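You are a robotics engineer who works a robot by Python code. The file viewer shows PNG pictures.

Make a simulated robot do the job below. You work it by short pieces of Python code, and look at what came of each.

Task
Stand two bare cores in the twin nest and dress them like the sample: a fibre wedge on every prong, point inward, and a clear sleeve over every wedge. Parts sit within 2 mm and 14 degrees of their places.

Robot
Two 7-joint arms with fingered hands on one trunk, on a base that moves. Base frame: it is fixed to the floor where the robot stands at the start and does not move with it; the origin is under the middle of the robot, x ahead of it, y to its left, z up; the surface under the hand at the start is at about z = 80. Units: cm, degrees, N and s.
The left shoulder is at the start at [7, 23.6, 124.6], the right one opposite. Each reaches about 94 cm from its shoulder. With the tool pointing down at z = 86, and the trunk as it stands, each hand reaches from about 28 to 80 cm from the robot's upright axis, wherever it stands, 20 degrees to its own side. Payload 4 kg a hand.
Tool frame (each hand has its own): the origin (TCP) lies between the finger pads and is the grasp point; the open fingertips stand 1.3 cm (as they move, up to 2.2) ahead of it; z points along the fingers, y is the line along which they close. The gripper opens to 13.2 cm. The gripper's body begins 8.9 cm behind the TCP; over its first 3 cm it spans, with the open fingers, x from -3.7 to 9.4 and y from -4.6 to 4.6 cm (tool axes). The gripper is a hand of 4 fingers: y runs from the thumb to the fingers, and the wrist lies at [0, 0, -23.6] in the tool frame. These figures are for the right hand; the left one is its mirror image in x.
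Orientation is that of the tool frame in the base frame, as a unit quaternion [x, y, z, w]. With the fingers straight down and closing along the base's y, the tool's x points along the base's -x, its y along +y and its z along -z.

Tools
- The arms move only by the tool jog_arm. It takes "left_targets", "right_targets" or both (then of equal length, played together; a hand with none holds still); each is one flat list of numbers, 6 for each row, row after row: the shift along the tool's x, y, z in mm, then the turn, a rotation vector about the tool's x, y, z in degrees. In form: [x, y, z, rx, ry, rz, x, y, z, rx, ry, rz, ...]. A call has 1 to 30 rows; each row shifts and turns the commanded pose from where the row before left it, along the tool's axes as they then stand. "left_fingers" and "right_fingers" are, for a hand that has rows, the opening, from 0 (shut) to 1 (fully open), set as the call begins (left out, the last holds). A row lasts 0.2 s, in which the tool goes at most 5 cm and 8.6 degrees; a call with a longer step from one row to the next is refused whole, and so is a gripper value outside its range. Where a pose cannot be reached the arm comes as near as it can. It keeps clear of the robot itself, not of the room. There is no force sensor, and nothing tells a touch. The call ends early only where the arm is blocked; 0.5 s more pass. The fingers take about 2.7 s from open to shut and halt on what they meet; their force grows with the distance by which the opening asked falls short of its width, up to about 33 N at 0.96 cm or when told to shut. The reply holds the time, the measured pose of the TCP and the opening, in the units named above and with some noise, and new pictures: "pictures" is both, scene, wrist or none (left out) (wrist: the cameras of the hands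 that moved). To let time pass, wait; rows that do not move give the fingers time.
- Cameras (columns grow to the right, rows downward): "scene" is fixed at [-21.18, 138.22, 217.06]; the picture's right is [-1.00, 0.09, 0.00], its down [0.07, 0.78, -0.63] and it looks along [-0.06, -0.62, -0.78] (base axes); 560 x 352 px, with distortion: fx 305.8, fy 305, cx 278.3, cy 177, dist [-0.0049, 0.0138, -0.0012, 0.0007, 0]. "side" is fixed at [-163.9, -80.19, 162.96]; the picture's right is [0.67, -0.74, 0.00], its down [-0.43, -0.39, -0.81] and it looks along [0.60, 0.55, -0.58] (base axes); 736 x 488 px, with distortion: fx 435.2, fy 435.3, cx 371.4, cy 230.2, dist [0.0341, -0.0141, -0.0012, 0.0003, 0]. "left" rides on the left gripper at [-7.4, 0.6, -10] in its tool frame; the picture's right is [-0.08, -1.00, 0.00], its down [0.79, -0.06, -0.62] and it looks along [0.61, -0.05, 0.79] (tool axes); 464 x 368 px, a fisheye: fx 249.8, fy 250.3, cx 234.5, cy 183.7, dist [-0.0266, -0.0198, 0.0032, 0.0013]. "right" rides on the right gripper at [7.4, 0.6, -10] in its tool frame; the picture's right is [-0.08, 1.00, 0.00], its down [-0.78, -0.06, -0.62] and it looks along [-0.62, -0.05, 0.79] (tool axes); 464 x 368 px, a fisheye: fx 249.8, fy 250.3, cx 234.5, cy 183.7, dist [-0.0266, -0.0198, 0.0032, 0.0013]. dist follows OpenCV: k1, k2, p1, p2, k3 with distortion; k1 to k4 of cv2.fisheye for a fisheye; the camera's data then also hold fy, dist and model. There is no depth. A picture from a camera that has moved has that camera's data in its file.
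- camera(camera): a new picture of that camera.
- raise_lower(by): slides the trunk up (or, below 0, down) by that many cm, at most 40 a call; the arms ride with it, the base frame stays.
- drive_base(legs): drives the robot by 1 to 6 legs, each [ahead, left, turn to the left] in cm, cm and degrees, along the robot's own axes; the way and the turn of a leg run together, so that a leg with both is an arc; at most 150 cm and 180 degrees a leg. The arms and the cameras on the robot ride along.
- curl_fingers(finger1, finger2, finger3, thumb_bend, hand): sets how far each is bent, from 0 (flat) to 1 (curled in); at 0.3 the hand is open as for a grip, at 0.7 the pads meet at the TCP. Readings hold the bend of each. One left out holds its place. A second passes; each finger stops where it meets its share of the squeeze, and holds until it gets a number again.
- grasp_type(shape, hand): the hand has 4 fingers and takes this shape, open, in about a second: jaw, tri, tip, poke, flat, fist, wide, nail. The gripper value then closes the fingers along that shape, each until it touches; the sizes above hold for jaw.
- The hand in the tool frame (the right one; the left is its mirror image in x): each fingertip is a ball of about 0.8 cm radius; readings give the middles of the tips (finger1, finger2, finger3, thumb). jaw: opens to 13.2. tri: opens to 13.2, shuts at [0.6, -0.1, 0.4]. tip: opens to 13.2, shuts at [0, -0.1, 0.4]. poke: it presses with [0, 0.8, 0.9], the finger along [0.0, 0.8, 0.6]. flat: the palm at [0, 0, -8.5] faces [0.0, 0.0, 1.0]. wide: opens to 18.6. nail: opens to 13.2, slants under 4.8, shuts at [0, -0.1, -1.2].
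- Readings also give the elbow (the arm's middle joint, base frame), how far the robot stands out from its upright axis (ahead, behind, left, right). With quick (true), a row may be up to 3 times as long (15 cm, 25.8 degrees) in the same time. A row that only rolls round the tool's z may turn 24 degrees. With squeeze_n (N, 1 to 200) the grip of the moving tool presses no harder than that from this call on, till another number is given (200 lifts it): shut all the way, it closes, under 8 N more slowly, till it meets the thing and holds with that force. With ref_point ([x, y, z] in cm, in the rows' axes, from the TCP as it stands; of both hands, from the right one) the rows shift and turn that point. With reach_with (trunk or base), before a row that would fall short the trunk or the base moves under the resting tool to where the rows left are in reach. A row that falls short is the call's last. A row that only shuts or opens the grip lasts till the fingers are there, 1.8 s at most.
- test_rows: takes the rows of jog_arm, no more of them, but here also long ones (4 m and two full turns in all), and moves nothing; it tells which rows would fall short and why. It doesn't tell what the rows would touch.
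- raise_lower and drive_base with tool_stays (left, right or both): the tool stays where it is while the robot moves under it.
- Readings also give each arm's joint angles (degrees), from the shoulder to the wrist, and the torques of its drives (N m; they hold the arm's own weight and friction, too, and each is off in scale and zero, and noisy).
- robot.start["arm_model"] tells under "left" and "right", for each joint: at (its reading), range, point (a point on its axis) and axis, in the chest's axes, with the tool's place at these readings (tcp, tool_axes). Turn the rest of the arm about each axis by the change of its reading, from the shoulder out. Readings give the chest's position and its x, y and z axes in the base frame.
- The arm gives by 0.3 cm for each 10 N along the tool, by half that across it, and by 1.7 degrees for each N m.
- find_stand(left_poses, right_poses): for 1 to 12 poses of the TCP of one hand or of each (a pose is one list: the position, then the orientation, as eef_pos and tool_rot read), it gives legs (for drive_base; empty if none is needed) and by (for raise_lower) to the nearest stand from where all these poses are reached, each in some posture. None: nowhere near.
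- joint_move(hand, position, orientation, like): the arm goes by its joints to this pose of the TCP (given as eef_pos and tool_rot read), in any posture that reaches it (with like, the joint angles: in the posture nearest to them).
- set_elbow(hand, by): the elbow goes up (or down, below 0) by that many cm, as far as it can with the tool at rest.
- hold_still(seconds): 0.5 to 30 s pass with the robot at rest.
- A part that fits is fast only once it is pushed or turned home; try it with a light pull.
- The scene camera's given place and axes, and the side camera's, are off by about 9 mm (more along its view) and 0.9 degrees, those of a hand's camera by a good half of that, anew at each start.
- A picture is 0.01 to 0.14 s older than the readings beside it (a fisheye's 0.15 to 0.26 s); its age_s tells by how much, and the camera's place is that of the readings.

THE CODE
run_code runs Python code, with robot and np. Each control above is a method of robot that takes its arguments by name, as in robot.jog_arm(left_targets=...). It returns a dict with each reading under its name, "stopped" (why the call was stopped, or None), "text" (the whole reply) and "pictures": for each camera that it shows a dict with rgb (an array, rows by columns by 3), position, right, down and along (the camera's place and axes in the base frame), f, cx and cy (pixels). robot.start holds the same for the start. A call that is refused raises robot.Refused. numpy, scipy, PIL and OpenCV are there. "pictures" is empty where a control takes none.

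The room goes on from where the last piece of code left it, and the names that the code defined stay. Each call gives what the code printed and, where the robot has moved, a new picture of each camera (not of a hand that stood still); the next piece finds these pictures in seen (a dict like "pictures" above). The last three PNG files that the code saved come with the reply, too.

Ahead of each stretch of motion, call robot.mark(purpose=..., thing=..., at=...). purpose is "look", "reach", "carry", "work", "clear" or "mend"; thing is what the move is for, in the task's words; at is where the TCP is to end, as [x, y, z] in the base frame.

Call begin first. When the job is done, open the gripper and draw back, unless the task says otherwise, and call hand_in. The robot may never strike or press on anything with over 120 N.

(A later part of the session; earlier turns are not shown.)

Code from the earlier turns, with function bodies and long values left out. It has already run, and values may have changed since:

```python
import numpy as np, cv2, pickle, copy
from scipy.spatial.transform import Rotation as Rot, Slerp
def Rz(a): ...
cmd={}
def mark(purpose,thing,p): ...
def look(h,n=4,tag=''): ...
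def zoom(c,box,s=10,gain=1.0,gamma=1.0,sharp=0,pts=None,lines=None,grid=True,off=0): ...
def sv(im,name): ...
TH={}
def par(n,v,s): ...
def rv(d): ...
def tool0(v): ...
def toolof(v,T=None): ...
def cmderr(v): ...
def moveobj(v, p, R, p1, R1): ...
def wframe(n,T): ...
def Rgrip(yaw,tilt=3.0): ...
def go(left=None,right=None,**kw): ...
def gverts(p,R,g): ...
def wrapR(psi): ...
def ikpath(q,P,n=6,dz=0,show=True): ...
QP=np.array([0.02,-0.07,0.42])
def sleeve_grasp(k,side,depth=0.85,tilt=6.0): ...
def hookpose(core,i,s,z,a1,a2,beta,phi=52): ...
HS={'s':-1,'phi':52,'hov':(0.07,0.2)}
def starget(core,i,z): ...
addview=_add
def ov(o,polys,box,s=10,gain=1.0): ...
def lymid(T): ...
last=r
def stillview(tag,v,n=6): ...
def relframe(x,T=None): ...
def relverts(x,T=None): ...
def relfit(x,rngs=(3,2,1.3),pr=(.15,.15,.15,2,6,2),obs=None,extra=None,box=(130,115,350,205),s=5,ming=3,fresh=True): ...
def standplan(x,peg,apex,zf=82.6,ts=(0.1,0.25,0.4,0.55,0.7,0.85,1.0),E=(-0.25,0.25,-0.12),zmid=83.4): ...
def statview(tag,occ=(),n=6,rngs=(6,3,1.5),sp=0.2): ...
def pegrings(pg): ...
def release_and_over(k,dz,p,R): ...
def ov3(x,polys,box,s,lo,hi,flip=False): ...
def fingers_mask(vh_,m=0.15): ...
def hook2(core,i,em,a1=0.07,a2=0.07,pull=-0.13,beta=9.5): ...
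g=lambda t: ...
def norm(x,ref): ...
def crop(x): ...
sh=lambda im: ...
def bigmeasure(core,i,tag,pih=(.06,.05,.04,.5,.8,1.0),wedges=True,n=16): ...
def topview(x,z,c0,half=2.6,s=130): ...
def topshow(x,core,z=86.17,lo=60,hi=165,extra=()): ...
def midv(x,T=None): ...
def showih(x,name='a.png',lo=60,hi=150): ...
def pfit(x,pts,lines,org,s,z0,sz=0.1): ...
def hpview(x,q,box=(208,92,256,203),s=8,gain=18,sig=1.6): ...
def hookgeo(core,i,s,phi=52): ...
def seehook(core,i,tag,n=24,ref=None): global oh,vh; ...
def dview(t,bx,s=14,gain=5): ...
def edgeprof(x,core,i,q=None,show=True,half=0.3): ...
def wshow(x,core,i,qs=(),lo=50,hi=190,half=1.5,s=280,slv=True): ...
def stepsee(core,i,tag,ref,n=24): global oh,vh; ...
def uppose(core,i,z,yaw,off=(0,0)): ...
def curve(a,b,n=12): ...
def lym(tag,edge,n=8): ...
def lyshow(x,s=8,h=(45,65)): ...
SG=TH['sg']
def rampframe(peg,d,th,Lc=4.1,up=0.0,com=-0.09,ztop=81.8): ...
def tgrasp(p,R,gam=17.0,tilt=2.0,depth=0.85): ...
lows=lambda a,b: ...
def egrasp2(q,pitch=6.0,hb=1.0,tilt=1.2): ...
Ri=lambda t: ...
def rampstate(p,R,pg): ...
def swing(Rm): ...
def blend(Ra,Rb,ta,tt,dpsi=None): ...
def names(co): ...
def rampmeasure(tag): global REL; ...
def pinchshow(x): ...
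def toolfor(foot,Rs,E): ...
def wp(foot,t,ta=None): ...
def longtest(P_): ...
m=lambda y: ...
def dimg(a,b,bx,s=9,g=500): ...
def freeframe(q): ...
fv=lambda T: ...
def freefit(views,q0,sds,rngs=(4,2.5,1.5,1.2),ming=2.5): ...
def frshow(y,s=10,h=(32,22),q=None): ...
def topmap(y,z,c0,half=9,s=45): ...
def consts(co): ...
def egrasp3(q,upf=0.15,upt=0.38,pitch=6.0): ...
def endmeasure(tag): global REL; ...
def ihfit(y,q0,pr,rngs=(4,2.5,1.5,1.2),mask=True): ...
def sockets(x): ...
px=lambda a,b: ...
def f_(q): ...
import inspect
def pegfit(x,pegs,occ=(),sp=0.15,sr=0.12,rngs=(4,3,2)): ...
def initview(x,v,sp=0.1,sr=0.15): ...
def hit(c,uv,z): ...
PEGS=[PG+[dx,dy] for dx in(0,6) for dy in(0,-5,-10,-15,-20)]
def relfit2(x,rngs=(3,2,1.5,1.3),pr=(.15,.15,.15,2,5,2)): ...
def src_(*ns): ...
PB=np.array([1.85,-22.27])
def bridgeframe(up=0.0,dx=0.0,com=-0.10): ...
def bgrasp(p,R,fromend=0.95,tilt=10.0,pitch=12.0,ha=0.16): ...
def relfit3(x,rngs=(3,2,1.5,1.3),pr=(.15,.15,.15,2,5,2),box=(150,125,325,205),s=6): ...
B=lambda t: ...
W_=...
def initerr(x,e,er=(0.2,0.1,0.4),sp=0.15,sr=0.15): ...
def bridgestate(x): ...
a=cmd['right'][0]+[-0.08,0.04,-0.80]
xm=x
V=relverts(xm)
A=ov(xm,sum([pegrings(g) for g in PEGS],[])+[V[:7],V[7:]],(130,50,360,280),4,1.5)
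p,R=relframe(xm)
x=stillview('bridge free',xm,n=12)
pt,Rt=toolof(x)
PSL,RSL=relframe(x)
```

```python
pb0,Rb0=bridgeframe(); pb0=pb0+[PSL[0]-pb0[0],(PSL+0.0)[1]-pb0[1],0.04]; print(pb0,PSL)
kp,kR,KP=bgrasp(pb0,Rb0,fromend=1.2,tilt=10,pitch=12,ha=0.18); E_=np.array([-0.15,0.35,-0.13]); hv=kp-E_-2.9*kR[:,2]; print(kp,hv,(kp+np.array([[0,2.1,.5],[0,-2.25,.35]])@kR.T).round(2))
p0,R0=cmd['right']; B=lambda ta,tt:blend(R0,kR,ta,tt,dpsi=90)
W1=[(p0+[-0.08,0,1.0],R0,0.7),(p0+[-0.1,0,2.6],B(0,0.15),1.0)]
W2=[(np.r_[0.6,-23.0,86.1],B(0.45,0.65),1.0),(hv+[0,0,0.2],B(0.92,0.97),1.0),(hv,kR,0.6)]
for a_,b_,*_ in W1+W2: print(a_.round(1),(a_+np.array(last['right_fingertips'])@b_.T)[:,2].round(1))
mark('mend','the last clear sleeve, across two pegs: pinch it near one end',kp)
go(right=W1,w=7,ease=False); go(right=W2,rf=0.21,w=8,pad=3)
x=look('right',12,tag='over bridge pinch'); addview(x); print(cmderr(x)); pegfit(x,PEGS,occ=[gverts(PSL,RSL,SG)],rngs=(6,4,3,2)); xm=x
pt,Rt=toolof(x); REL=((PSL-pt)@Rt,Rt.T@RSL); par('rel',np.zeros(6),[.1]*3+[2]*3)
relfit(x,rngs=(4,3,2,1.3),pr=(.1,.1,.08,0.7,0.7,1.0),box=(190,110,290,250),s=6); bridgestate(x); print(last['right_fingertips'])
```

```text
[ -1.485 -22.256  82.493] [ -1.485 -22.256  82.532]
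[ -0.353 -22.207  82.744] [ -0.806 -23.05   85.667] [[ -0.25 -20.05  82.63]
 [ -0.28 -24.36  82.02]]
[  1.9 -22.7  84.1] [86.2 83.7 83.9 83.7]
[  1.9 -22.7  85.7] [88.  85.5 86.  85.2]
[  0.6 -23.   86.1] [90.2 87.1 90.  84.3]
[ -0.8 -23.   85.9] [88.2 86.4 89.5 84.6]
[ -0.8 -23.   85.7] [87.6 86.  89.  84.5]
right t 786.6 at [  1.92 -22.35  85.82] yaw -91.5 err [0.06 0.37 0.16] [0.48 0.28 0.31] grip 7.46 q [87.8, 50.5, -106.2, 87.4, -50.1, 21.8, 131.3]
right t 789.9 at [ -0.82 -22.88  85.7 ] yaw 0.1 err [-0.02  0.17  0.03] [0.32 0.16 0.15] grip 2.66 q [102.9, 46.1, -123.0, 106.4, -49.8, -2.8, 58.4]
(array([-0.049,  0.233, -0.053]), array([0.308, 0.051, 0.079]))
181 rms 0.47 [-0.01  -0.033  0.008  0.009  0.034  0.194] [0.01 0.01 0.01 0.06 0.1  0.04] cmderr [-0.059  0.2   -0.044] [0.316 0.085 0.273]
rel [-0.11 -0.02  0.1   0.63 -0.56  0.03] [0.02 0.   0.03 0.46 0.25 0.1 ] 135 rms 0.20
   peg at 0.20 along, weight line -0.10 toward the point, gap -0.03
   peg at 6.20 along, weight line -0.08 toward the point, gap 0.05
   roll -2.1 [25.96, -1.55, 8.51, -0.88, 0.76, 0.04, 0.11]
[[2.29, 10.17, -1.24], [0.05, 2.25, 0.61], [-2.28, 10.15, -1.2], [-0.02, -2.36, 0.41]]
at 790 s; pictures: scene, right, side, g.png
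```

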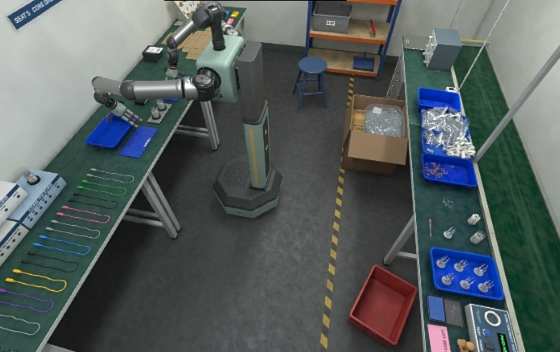

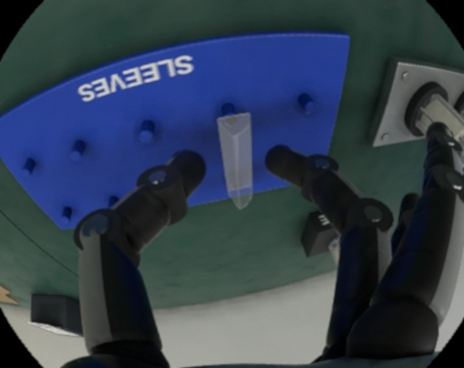

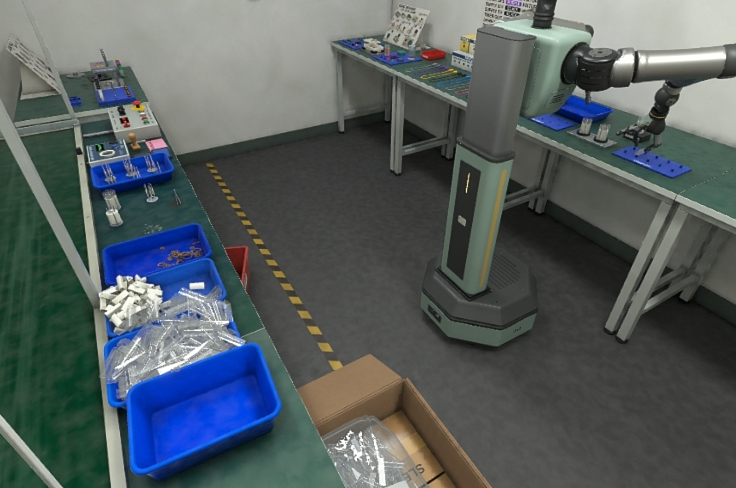

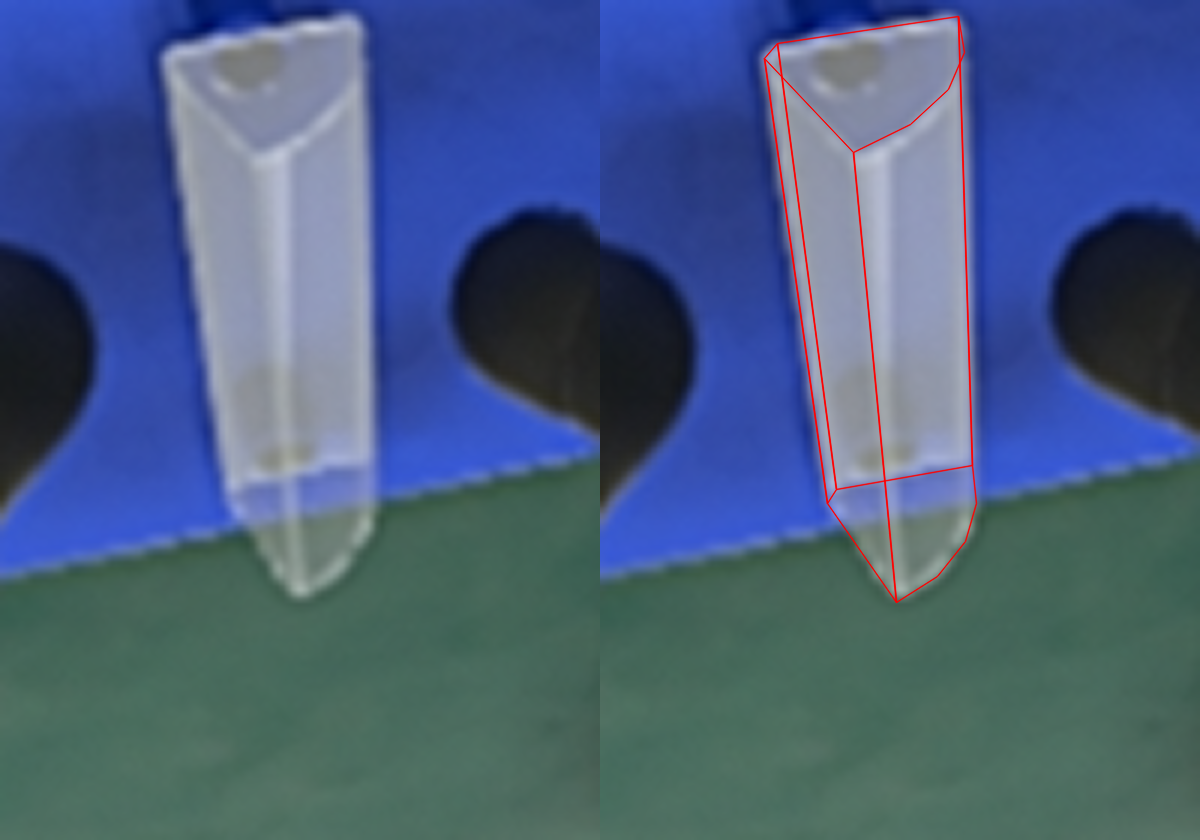

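```python
p,R=relframe(xm); pb0,Rb0=bridgeframe(); pb0=np.r_[0.5*(p[0]+PSL[0]),0.5*(p[1]+PSL[1]),pb0[2]+0.02]; PSL,RSL=0.5*(p+PSL),R.copy()
kp,kR,KP=bgrasp(pb0,Rb0,fromend=1.2,tilt=6.5,pitch=12,ha=0.14); e,er=cmderr(xm); e=0.5*(e+np.array([-0.1,0.28,-0.1])); a,b=kp-e,rv(-er)@kR
go(right=[(a-1.2*kR[:,2],b,0.8),(a,b,0.4)],w=3,ease=False,pad=3)
def bmeasure(tag):
    global REL,xm
    x=look('right',14,tag=tag); addview(x); initview(x,xm); pegfit(x,PEGS,occ=[gverts(PSL,RSL,SG)],rngs=(5,3,2)); xm=x
    pt,Rt=toolof(x); REL=((PSL-pt)@Rt,Rt.T@RSL)
    relfit(x,rngs=(4,3,2,1.3),pr=(.1,.1,.08,0.7,0.7,1.0),box=(185,125,290,265),s=6); bridgestate(x); V=relverts(x); p,R=relframe(x)
    iA=min((0,1),key=lambda j:V[j,2]); iB=min((2,6),key=lambda j:V[j,2])
    for nm,j,i in(('thumb',3,iA),('finger',1,iB)):
        f=pt+Rt@np.array(last['right_fingertips'][j]); s_=(f-p)@R[:,2]; d_=f-(V[i]+s_*R[:,2]); print('   %s along %.2f beside its edge %.2f above it %.2f z %.2f'%(nm,s_,d_[1],d_[2],f[2]))
    print(last['right_fingertips'])
bmeasure('at bridge pinch')
```

```text
right t 791.8 at [ -0.22 -22.23  82.63] yaw 0.1 err [-0.01  0.17 -0.02] [0.52 0.19 0.43] grip 2.65 q [98.4, 40.7, -123.9, 102.1, -49.0, -6.4, 58.9]
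200 rms 0.35 [ 0.081 -0.098  0.032 -0.095 -0.133  0.12 ] [0.01 0.   0.01 0.05 0.1  0.03] cmderr [-0.011  0.284 -0.053] [0.456 0.125 0.601]
rel [-0.05  0.01  0.03  0.59  0.18 -0.22] [0.02 0.   0.02 0.35 0.17 0.07] 152 rms 0.17
   peg at 0.21 along, weight line -0.10 toward the point, gap 0.01
   peg at 6.21 along, weight line -0.09 toward the point, gap 0.08
   roll -1.5 [28.17, -0.17, 8.04, -0.37, 0.62, -0.06, 0.08]
   thumb along 1.26 beside its edge -1.48 above it 0.12 z 81.93
   finger along 1.21 beside its edge 1.38 above it 0.40 z 82.25
[[2.29, 10.17, -1.24], [0.05, 2.25, 0.61], [-2.28, 10.15, -1.2], [-0.02, -2.36, 0.41]]
at 792 s; pictures: scene, right, side, g.png
```

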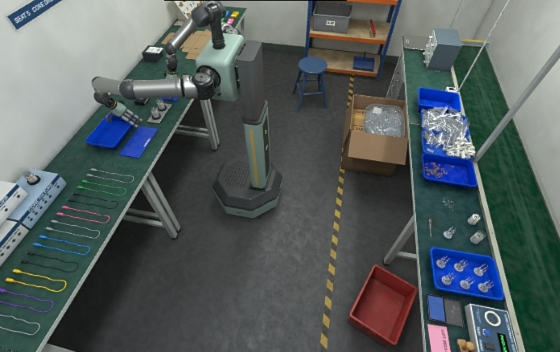

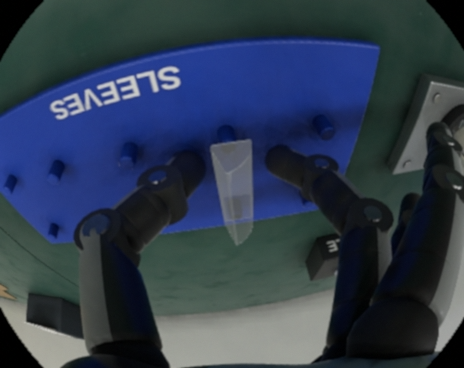

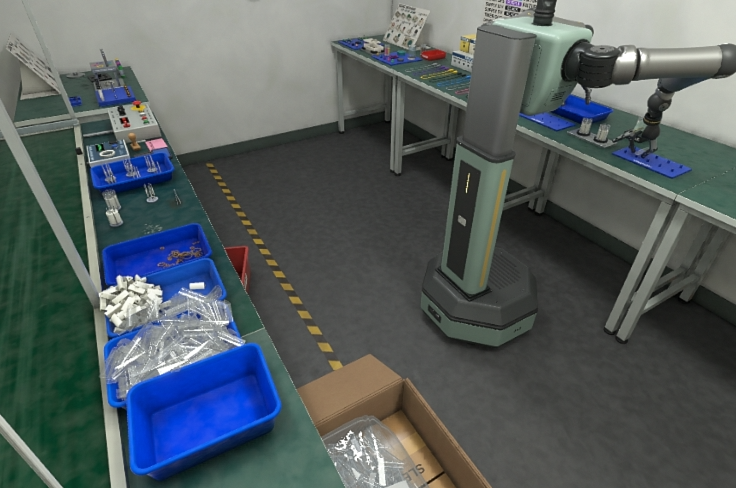

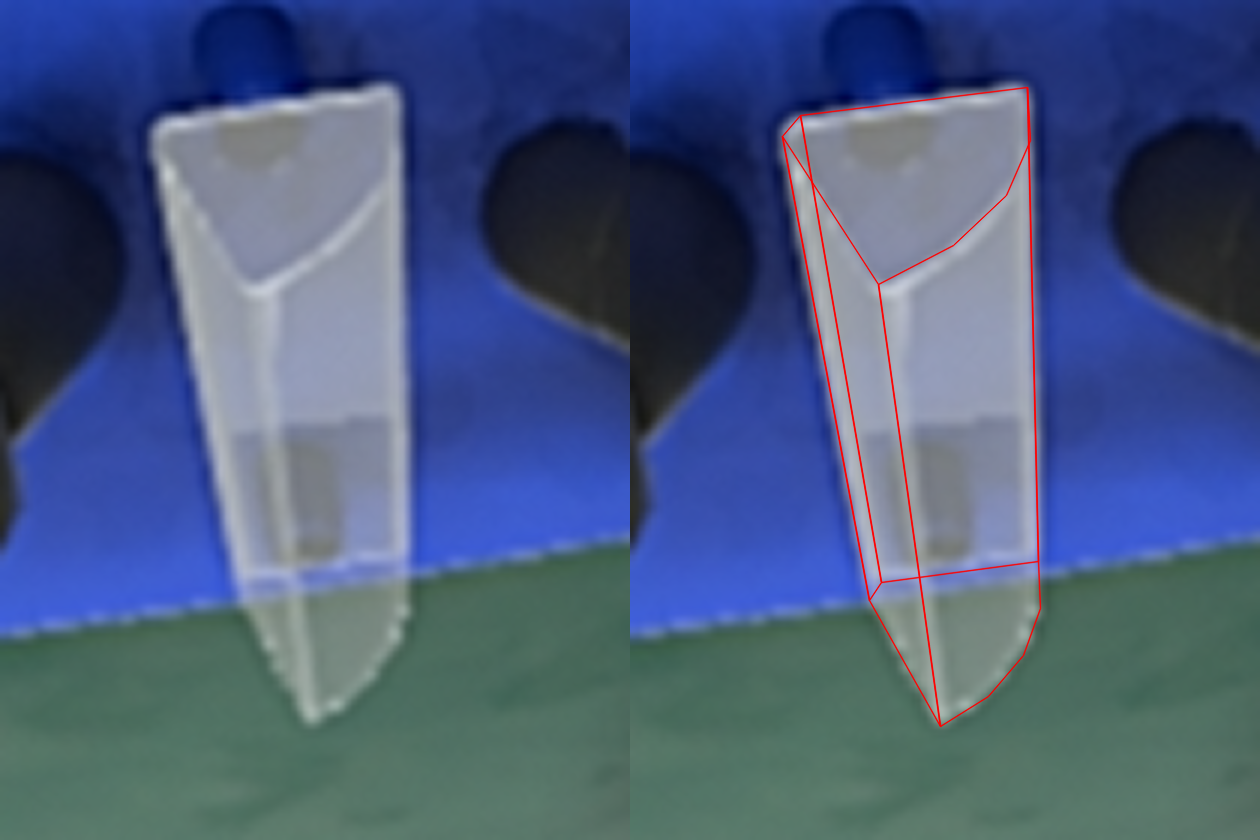

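```python
PSL,RSL=relframe(xm)
go(right=[cmd['right']],rf=0.0,squeeze_n=3,pad=3); print(last['right_grip_width'],last['right_fingertips'],last['right_joint torques'])
xg=stillview('grip bridge',xm,n=16); pt,Rt=toolof(xg); REL=((PSL-pt)@Rt+[0,0.06,0],Rt.T@RSL)
relfit(xg,rngs=(4,3,2,1.3),pr=(.1,.15,.1,2,2,2),box=(185,125,290,265),s=6); bridgestate(xg)
```

```text
right t 793.4 at [ -0.21 -22.24  82.63] yaw 0.1 err [ 0.    0.16 -0.02] [0.62 0.32 0.44] grip 1.54 q [98.4, 40.7, -123.9, 102.1, -49.0, -6.4, 58.9]
1.54 [[2.27, 9.35, -0.43], [-0.01, 1.53, 0.48], [-2.33, 9.49, -0.58], [-0.07, -1.74, 0.39]] [27.62, -0.79, 8.12, -0.49, 0.62, 0.01, 0.06]
rel [-0.11  0.09  0.08  6.2  -0.55  0.02] [0.02 0.   0.03 0.43 0.24 0.09] 120 rms 0.21
   peg at 0.09 along, weight line -0.33 toward the point, gap -0.04
   peg at 6.09 along, weight line -0.19 toward the point, gap 0.07
   roll 4.6 [27.62, -0.79, 8.12, -0.49, 0.62, 0.01, 0.06]
at 793 s; pictures: scene, right, side, g.png
```

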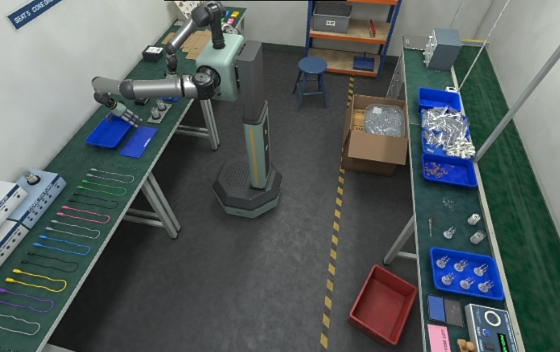

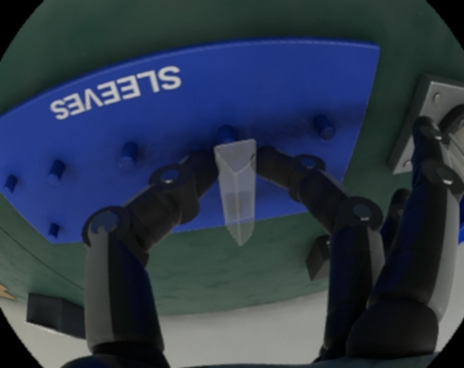

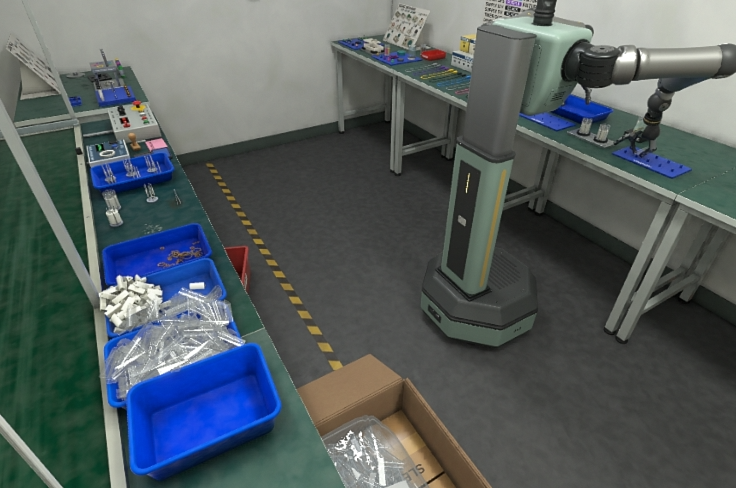

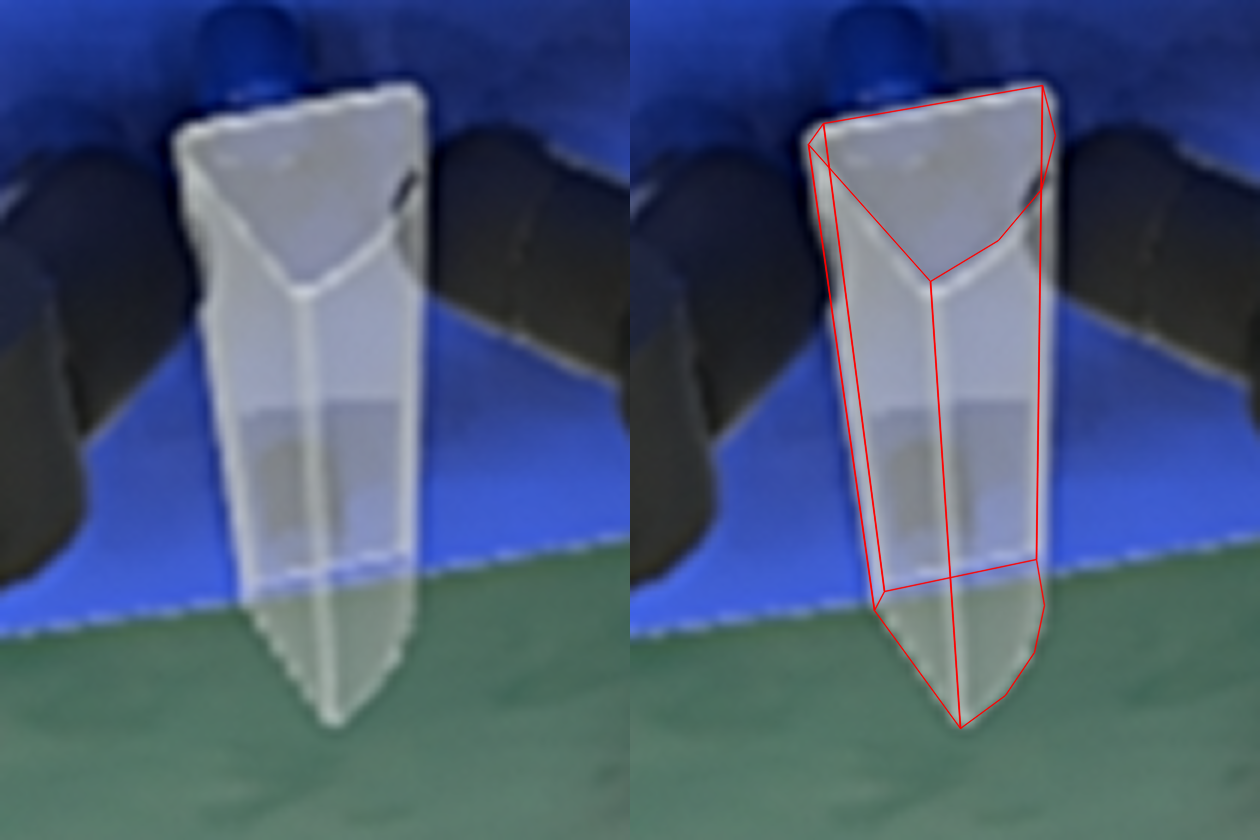

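```python
p,R=relframe(xg); pt,Rt=toolof(xg); p=p+6.71*R[:,2]; R=R@np.diag([1.,-1,-1]); REL=((p-pt)@Rt,Rt.T@R); par('rel',np.zeros(6),[.1,.1,.1,2,2,2])
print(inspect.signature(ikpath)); q0=np.array(last['right_joint angles'])
for PEG in(np.array([-1.15,-22.27]),np.array([-1.15,-17.27])):
  for apex in(175,190,205):
    SP=standplan(xg,PEG,apex,zf=82.8,zmid=83.8,E=(-0.1,0.25,-0.1)); a,b=SP[-1]; print(PEG,apex,a.round(1),'tool z',b[:,2].round(2),'x',b[:,0].round(2))
    ikpath(q0,[cmd['right']]+[SP[3],SP[-1]],n=12)
o=look('left',24,tag='obs check'); sv(zoom(o,(170,130,300,260),8,gain=1.1,sharp=1,grid=False)[::-1,::-1],'g.png')
```

```text
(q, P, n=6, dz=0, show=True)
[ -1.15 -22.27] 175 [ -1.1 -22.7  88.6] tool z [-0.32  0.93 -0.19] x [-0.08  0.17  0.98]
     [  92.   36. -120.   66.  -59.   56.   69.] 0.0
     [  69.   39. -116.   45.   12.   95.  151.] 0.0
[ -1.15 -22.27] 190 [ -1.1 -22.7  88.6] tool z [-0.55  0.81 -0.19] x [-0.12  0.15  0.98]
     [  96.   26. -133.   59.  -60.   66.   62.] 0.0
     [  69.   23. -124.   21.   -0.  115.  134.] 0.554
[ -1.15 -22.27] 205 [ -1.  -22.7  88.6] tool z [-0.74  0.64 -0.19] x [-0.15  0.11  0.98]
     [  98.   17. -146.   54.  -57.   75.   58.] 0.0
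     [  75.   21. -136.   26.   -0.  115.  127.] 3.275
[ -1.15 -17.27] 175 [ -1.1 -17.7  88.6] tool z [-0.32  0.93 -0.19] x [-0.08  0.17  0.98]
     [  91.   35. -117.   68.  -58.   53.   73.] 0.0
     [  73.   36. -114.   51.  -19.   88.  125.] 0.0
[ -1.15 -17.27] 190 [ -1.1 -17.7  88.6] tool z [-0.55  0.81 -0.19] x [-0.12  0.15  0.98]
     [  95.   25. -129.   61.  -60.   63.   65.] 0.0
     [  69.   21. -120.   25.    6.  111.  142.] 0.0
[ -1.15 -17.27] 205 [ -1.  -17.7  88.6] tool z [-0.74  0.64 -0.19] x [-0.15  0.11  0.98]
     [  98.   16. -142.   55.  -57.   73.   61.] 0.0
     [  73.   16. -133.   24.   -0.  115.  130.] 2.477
at 793 s; pictures: g.png
```

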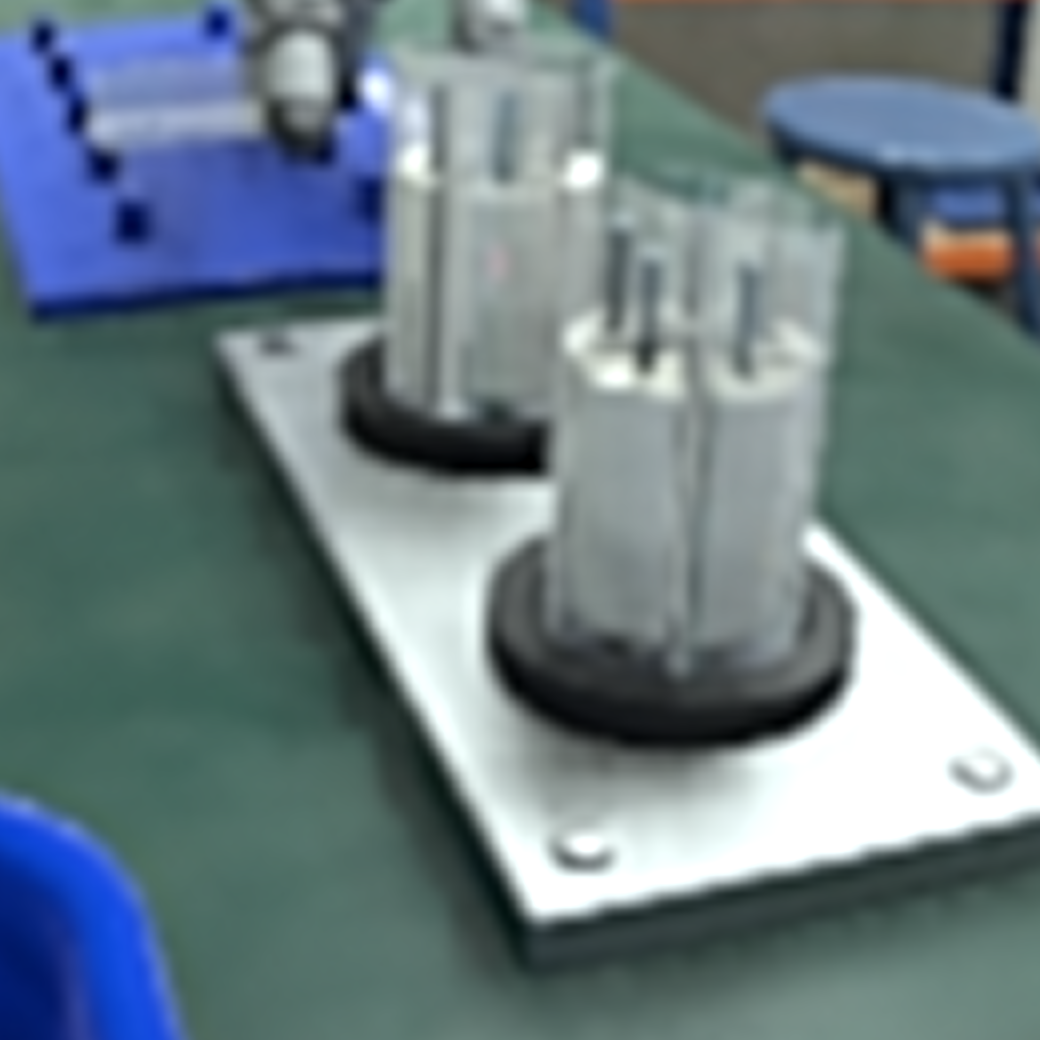

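```python
PEG=np.array([-1.15,-17.27]); AP=170.
SP=standplan(xg,PEG,AP,zf=82.8,zmid=84.0,E=(-0.1,0.25,-0.1)); p0,R0=cmd['right']; W_=[(p0+[0,0,0.9],R0,0.4)]+[(a,b,0.9) for a,b in SP]
pt_,Rt_=toolof(xg)
for a,b,_ in W_:
    D=b@R0.T; V=(relverts(xg)-pt_)@D.T+a+cmderr(xg)[0]; F=np.array([a+b@np.array(f) for f in((2.3,9.5,-0.5),(-2.3,9.5,-0.5),(2.3,9.3,-4),(-2.3,9.3,-4),(9.4,0,-9))])
    print(a.round(1),'sleeve low %.2f'%V[:,2].min(),V[:7].mean(0).round(1),'hand low %.1f'%lows(a,b).min(),'to core %.1f'%(np.hypot(*(F[:,:2]-[0.155,-4.29]).T).min()-3))
print(longtest(W_+[(SP[-1][0]-[0,0,2.1],SP[-1][1])]))
qq=ikpath(np.array(last['right_joint angles']),[cmd['right']]+[(a,b) for a,b,_ in W_]); print(qq)
par('s2',np.r_[PEG+0.1*Rz(AP)[:2,0],AP],[.12,.12,4]); gp,gR,psi=sleeve_grasp('s2','T'); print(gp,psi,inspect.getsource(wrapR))
ikpath(qq,[SP[-1],(gp+[0,0,3],gR),(gp,gR)],n=12)
x=stillview('grip bridge 2',xg,n=8); relfit(x,rngs=(2,1.3),pr=(.05,.05,.05,1,1,1),box=(185,125,290,265),s=4,fresh=False); print(x['read']['right_grip_width'])
```

```text
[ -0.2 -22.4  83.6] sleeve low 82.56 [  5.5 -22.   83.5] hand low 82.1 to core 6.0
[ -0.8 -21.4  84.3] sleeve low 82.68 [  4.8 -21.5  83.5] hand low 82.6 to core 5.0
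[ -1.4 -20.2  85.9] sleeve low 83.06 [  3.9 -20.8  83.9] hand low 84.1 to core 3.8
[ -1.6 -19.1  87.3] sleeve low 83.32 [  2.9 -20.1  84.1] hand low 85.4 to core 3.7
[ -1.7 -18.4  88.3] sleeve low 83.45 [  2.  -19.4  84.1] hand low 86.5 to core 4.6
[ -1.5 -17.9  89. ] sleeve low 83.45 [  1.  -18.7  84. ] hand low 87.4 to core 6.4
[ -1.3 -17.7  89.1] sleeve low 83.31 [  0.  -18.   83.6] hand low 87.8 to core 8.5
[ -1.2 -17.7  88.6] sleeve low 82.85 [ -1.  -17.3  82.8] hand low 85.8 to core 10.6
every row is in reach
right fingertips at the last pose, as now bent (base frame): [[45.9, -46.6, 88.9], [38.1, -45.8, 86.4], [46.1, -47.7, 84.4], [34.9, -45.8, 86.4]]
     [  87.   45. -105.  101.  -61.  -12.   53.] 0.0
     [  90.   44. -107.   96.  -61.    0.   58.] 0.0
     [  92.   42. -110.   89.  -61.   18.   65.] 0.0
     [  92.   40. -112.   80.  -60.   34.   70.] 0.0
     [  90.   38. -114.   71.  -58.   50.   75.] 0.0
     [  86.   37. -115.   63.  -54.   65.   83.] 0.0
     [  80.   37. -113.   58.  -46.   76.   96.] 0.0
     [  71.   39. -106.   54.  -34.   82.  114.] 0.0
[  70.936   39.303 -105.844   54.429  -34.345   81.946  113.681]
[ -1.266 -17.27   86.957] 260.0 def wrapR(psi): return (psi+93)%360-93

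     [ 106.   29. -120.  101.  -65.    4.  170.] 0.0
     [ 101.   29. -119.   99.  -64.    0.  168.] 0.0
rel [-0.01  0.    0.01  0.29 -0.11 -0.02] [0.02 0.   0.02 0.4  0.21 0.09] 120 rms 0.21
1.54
at 793 s; pictures: scene, side, g.png
```

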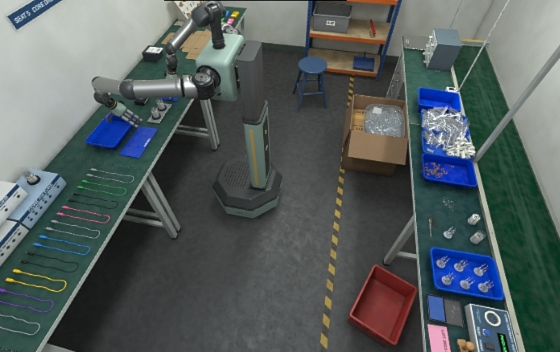

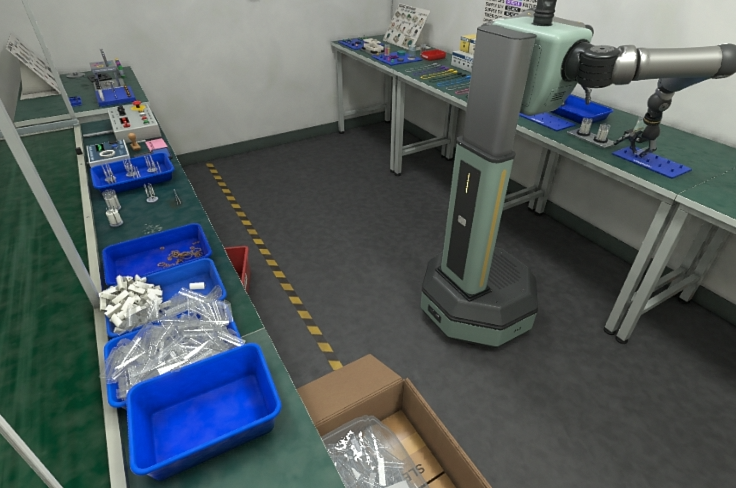

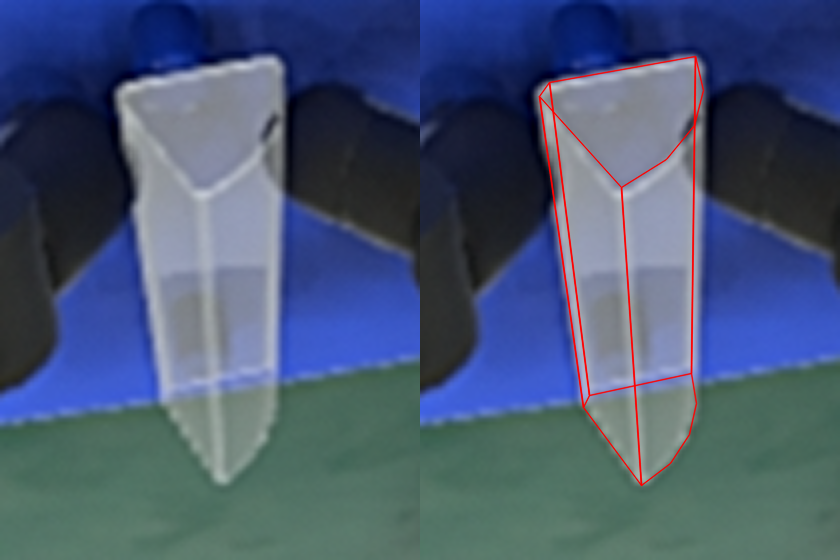

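```python
TH['rel'][:]=0; AP=167.
SP=standplan(xg,PEG,AP,zf=82.8,zmid=84.0,E=(-0.1,0.25,-0.1)); p0,R0=cmd['right']; W_=[(p0+[0,0,0.9],R0,0.4)]+[(a,b,0.9) for a,b in SP]
def wrapR(psi): return (psi+115)%360-115
GAM=5.0
def sleeve_grasp(k,side,depth=0.9,tilt=4.0):
    q=TH[k]; g=TH['sg']; psi=wrapR(q[2]+90); R=Rgrip(psi,tilt)@rv([0,GAM,0])
    m=(g[0]-g[3])/2; P=np.r_[q[:2]+m*Rz(q[2])[:2,0],TH['sz'][0]+g[4]-depth]
    return P-R@QP,R,psi
par('s2',np.r_[PEG+0.1*Rz(AP)[:2,0],AP],[.12,.12,4]); gp,gR,psi=sleeve_grasp('s2','T'); print(gp,psi,gR.round(2))
ps,Rs=wframe('s2',TH); TH['qnL0'][:]=(0.0,0.03,-1.2); HS.update(yaw=-1.0,phi=50,hov=(-0.23,0.40))
tf=lambda f,Rf:(f+(Rf@Rs.T)@(gp-ps),Rf@Rs.T@gR)
for s in(1,-1):
    HS['s']=s; L_=[tf(*starget('nL',0,91.5)),tf(*hookpose('nL',0,s,-0.3,0,0,9.5,50)),tf(*hookpose('nL',0,s,-2,0,0,0,50))]
    mid=[(gp+[0,-0.5,3.2],blend(SP[-1][1],gR,0.5,0.5)),(gp+[0,0,3],gR),(gp,gR),(gp+[0,0,8],gR),(np.r_[4,-5,97.],blend(gR,L_[0][1],0.6,0.6))]
    print(s,longtest(W_+mid+L_)[:330]); ikpath(np.array([101,29,-119,99,-64,0,165.]),[(gp,gR)]+mid[3:]+L_,n=10)
```

```text
[ -1.259 -17.303  86.902] -103.0 [[ 0.22  0.97  0.09]
 [ 0.97 -0.22  0.07]
 [ 0.09  0.07 -0.99]]
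1 every row is in reach
right fingertips at the last pose, as now bent (base frame): [[54.0, -20.6, 91.7], [47.1, -24.6, 90.1], [55.3, -25.0, 91.5], [44.0, -25.4, 90.0]]
     [ 111.   33. -119.  103.  -64.   11.  171.] 0.0
     [ 113.    5. -123.   77.  -64.   27.  147.] 0.0
     [ 113.  -15. -126.   61.  -66.   39.  135.] 0.0
     [ 105.  -14. -124.   60.  -67.   31.  134.] 0.0
     [ 101.   -1. -115.   72.  -62.   19.  134.] 0.0
-1 every row is in reach
right fingertips at the last pose, as now bent (base frame): [[54.0, -20.6, 91.7], [47.1, -24.6, 90.1], [55.3, -25.0, 91.5], [44.0, -25.4, 90.0]]
     [ 111.   33. -119.  103.  -64.   11.  171.] 0.0
     [ 110.    9. -121.   75.  -62.   32.  144.] 0.0
     [ 109.   -5. -122.   62.  -61.   44.  131.] 0.0
     [ 102.   -4. -120.   60.  -61.   37.  129.] 0.0
     [ 101.   -1. -115.   72.  -62.   19.  134.] 0.0
at 793 s; pictures: scene, side
```

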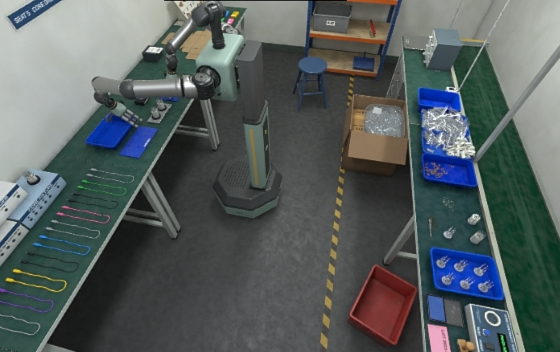

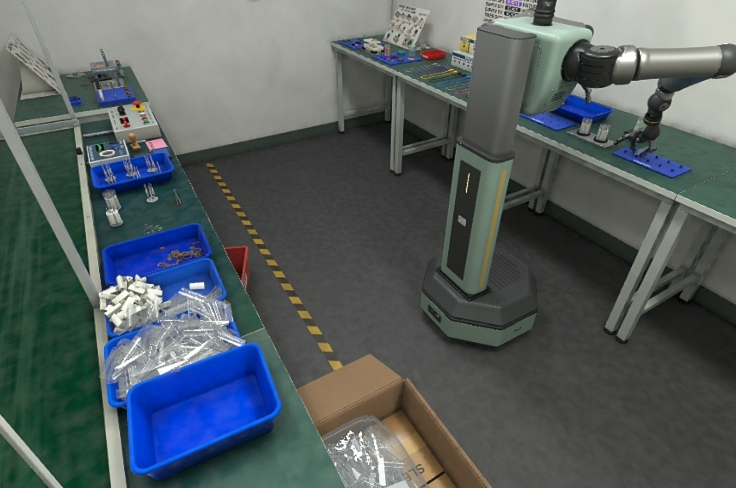

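```python
mark('mend','the last clear sleeve, stood back on a peg',SP[-1][0]-[0,0,2.0]); go(right=W_,w=5,pad=3); print(last['right_grip_width']); assert last['right_grip_width']>0.9
x=look('right',14,tag='over peg6'); addview(x); print(cmderr(x)); xs=statview('over peg6',occ=[relverts],n=14)
relfit(xs,rngs=(4,3,2,1.3),pr=(.1,.15,.15,3,4,3),box=(185,125,290,265),s=6,fresh=False); p,R=relframe(xs); print(p,R.round(3),'peg',PEG)
V=relverts(xs); sv(ov(xs,[V[:7],V[7:]]+pegrings(PEG),(200,195,280,280),10,1.5),'a.png')
```

```text
right t 799.3 at [ -1.26 -17.53  88.44] yaw -78.2 err [-0.09  0.17 -0.14] [0.31 0.32 0.38] grip 1.51 q [67.4, 38.6, -95.2, 52.2, -56.0, 77.0, 97.1]
1.51
(array([-0.052,  0.228, -0.317]), array([0.224, 0.228, 0.229]))
over peg6 74 rms 0.12 [-0.062  0.009  0.104 -0.076  0.025 -0.092] [0.02 0.03 0.04 0.05 0.13 0.03] cmderr [-0.114  0.237 -0.213] [0.148 0.253 0.136]
rel [ 0.    0.01  0.   -0.03 -0.12 -0.27] [0.02 0.   0.03 0.48 0.25 0.1 ] 114 rms 0.21
[ -1.319 -17.274  82.691] [[-0.977 -0.214  0.008]
 [ 0.214 -0.977  0.004]
 [ 0.007  0.006  1.   ]] peg [ -1.15 -17.27]
at 800 s; pictures: scene, right, side, g.png, a.png
```

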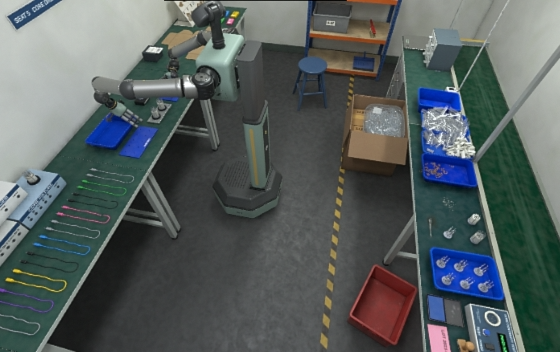

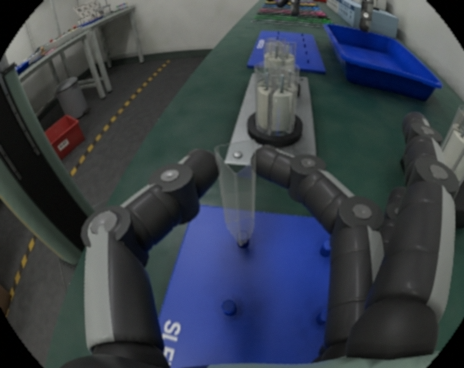

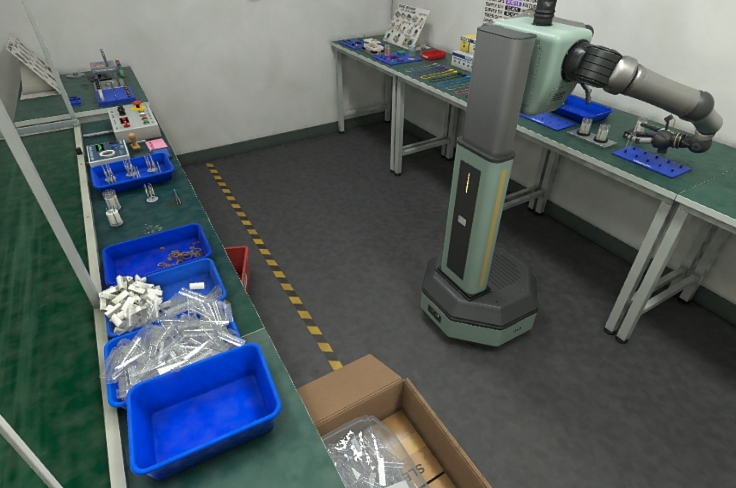

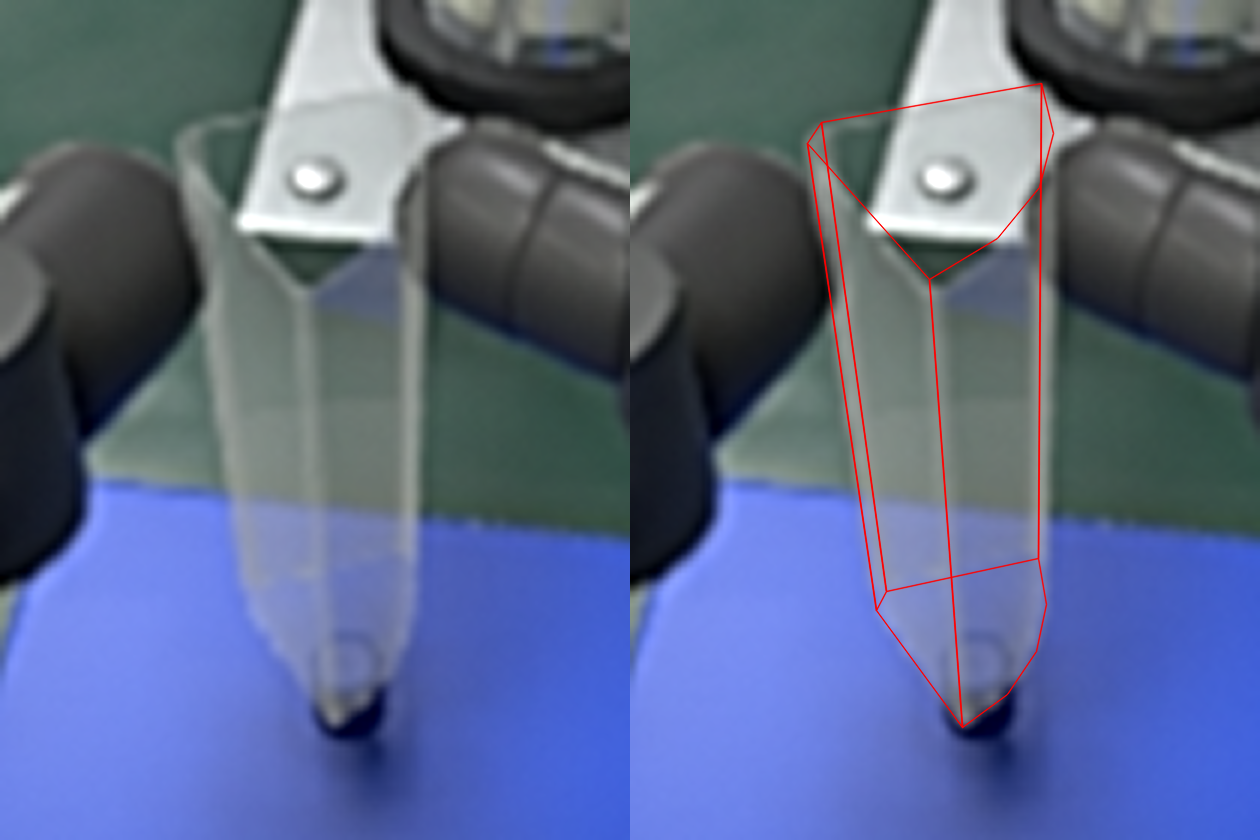

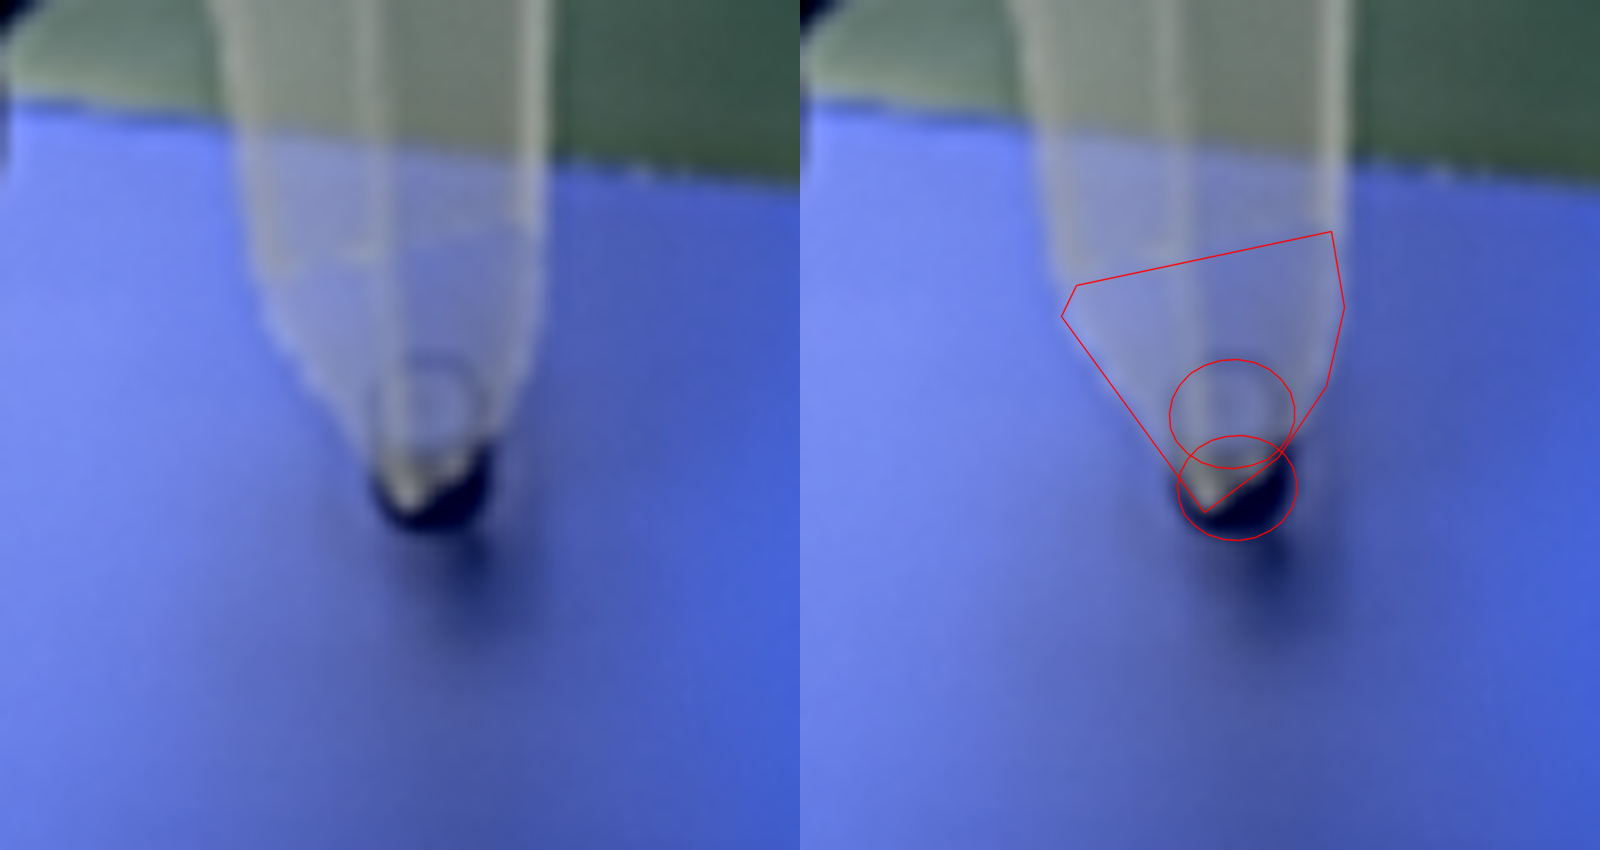

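```python
PEG=np.array([-1.18,-17.26]); R1=Rz(168.5); f1=np.r_[PEG+0.1*R1[:2,0],80.93]; a,b=moveobj(xs,p,R,f1,R1)
go(right=[(a+[0,0,1.1],b,0.4),(a,b,0.4)],ease=False,pad=3)
xs=statview('on peg6',occ=[relverts],n=10); relfit(xs,rngs=(2,1.3),pr=(.04,.05,.05,1,1,1),box=(185,125,290,265),s=4,fresh=False); p,R=relframe(xs); print(p,R.round(3),'peg',PEG,last['right_joint torques'])
V=relverts(xs); sv(ov(xs,[V[:7],V[7:]]+pegrings(PEG),(200,185,280,270),9,1.5),'a.png')
```

```text
right t 801.5 at [ -1.26 -17.49  86.76] yaw -78.0 err [-0.09  0.2  -0.06] [ 0.1   0.25 -0.21] grip 1.51 q [67.1, 36.2, -98.9, 48.6, -53.4, 79.9, 96.3]
on peg6 75 rms 0.11 [-0.013  0.044 -0.04  -0.118 -0.016 -0.059] [0.02 0.03 0.03 0.05 0.13 0.03] cmderr [-0.131  0.251 -0.164] [ 0.062  0.251 -0.199]
rel [ 0.01  0.01 -0.01 -0.04 -0.05 -0.19] [0.02 0.   0.02 0.4  0.2  0.08] 119 rms 0.22
[ -1.295 -17.24   80.989] [[-0.979 -0.206  0.002]
 [ 0.206 -0.979  0.   ]
 [ 0.001  0.001  1.   ]] peg [ -1.18 -17.26] [29.53, 3.24, 6.45, 0.25, 0.2, 1.07, -0.01]
at 802 s; pictures: scene, right, side, g.png, a.png
```

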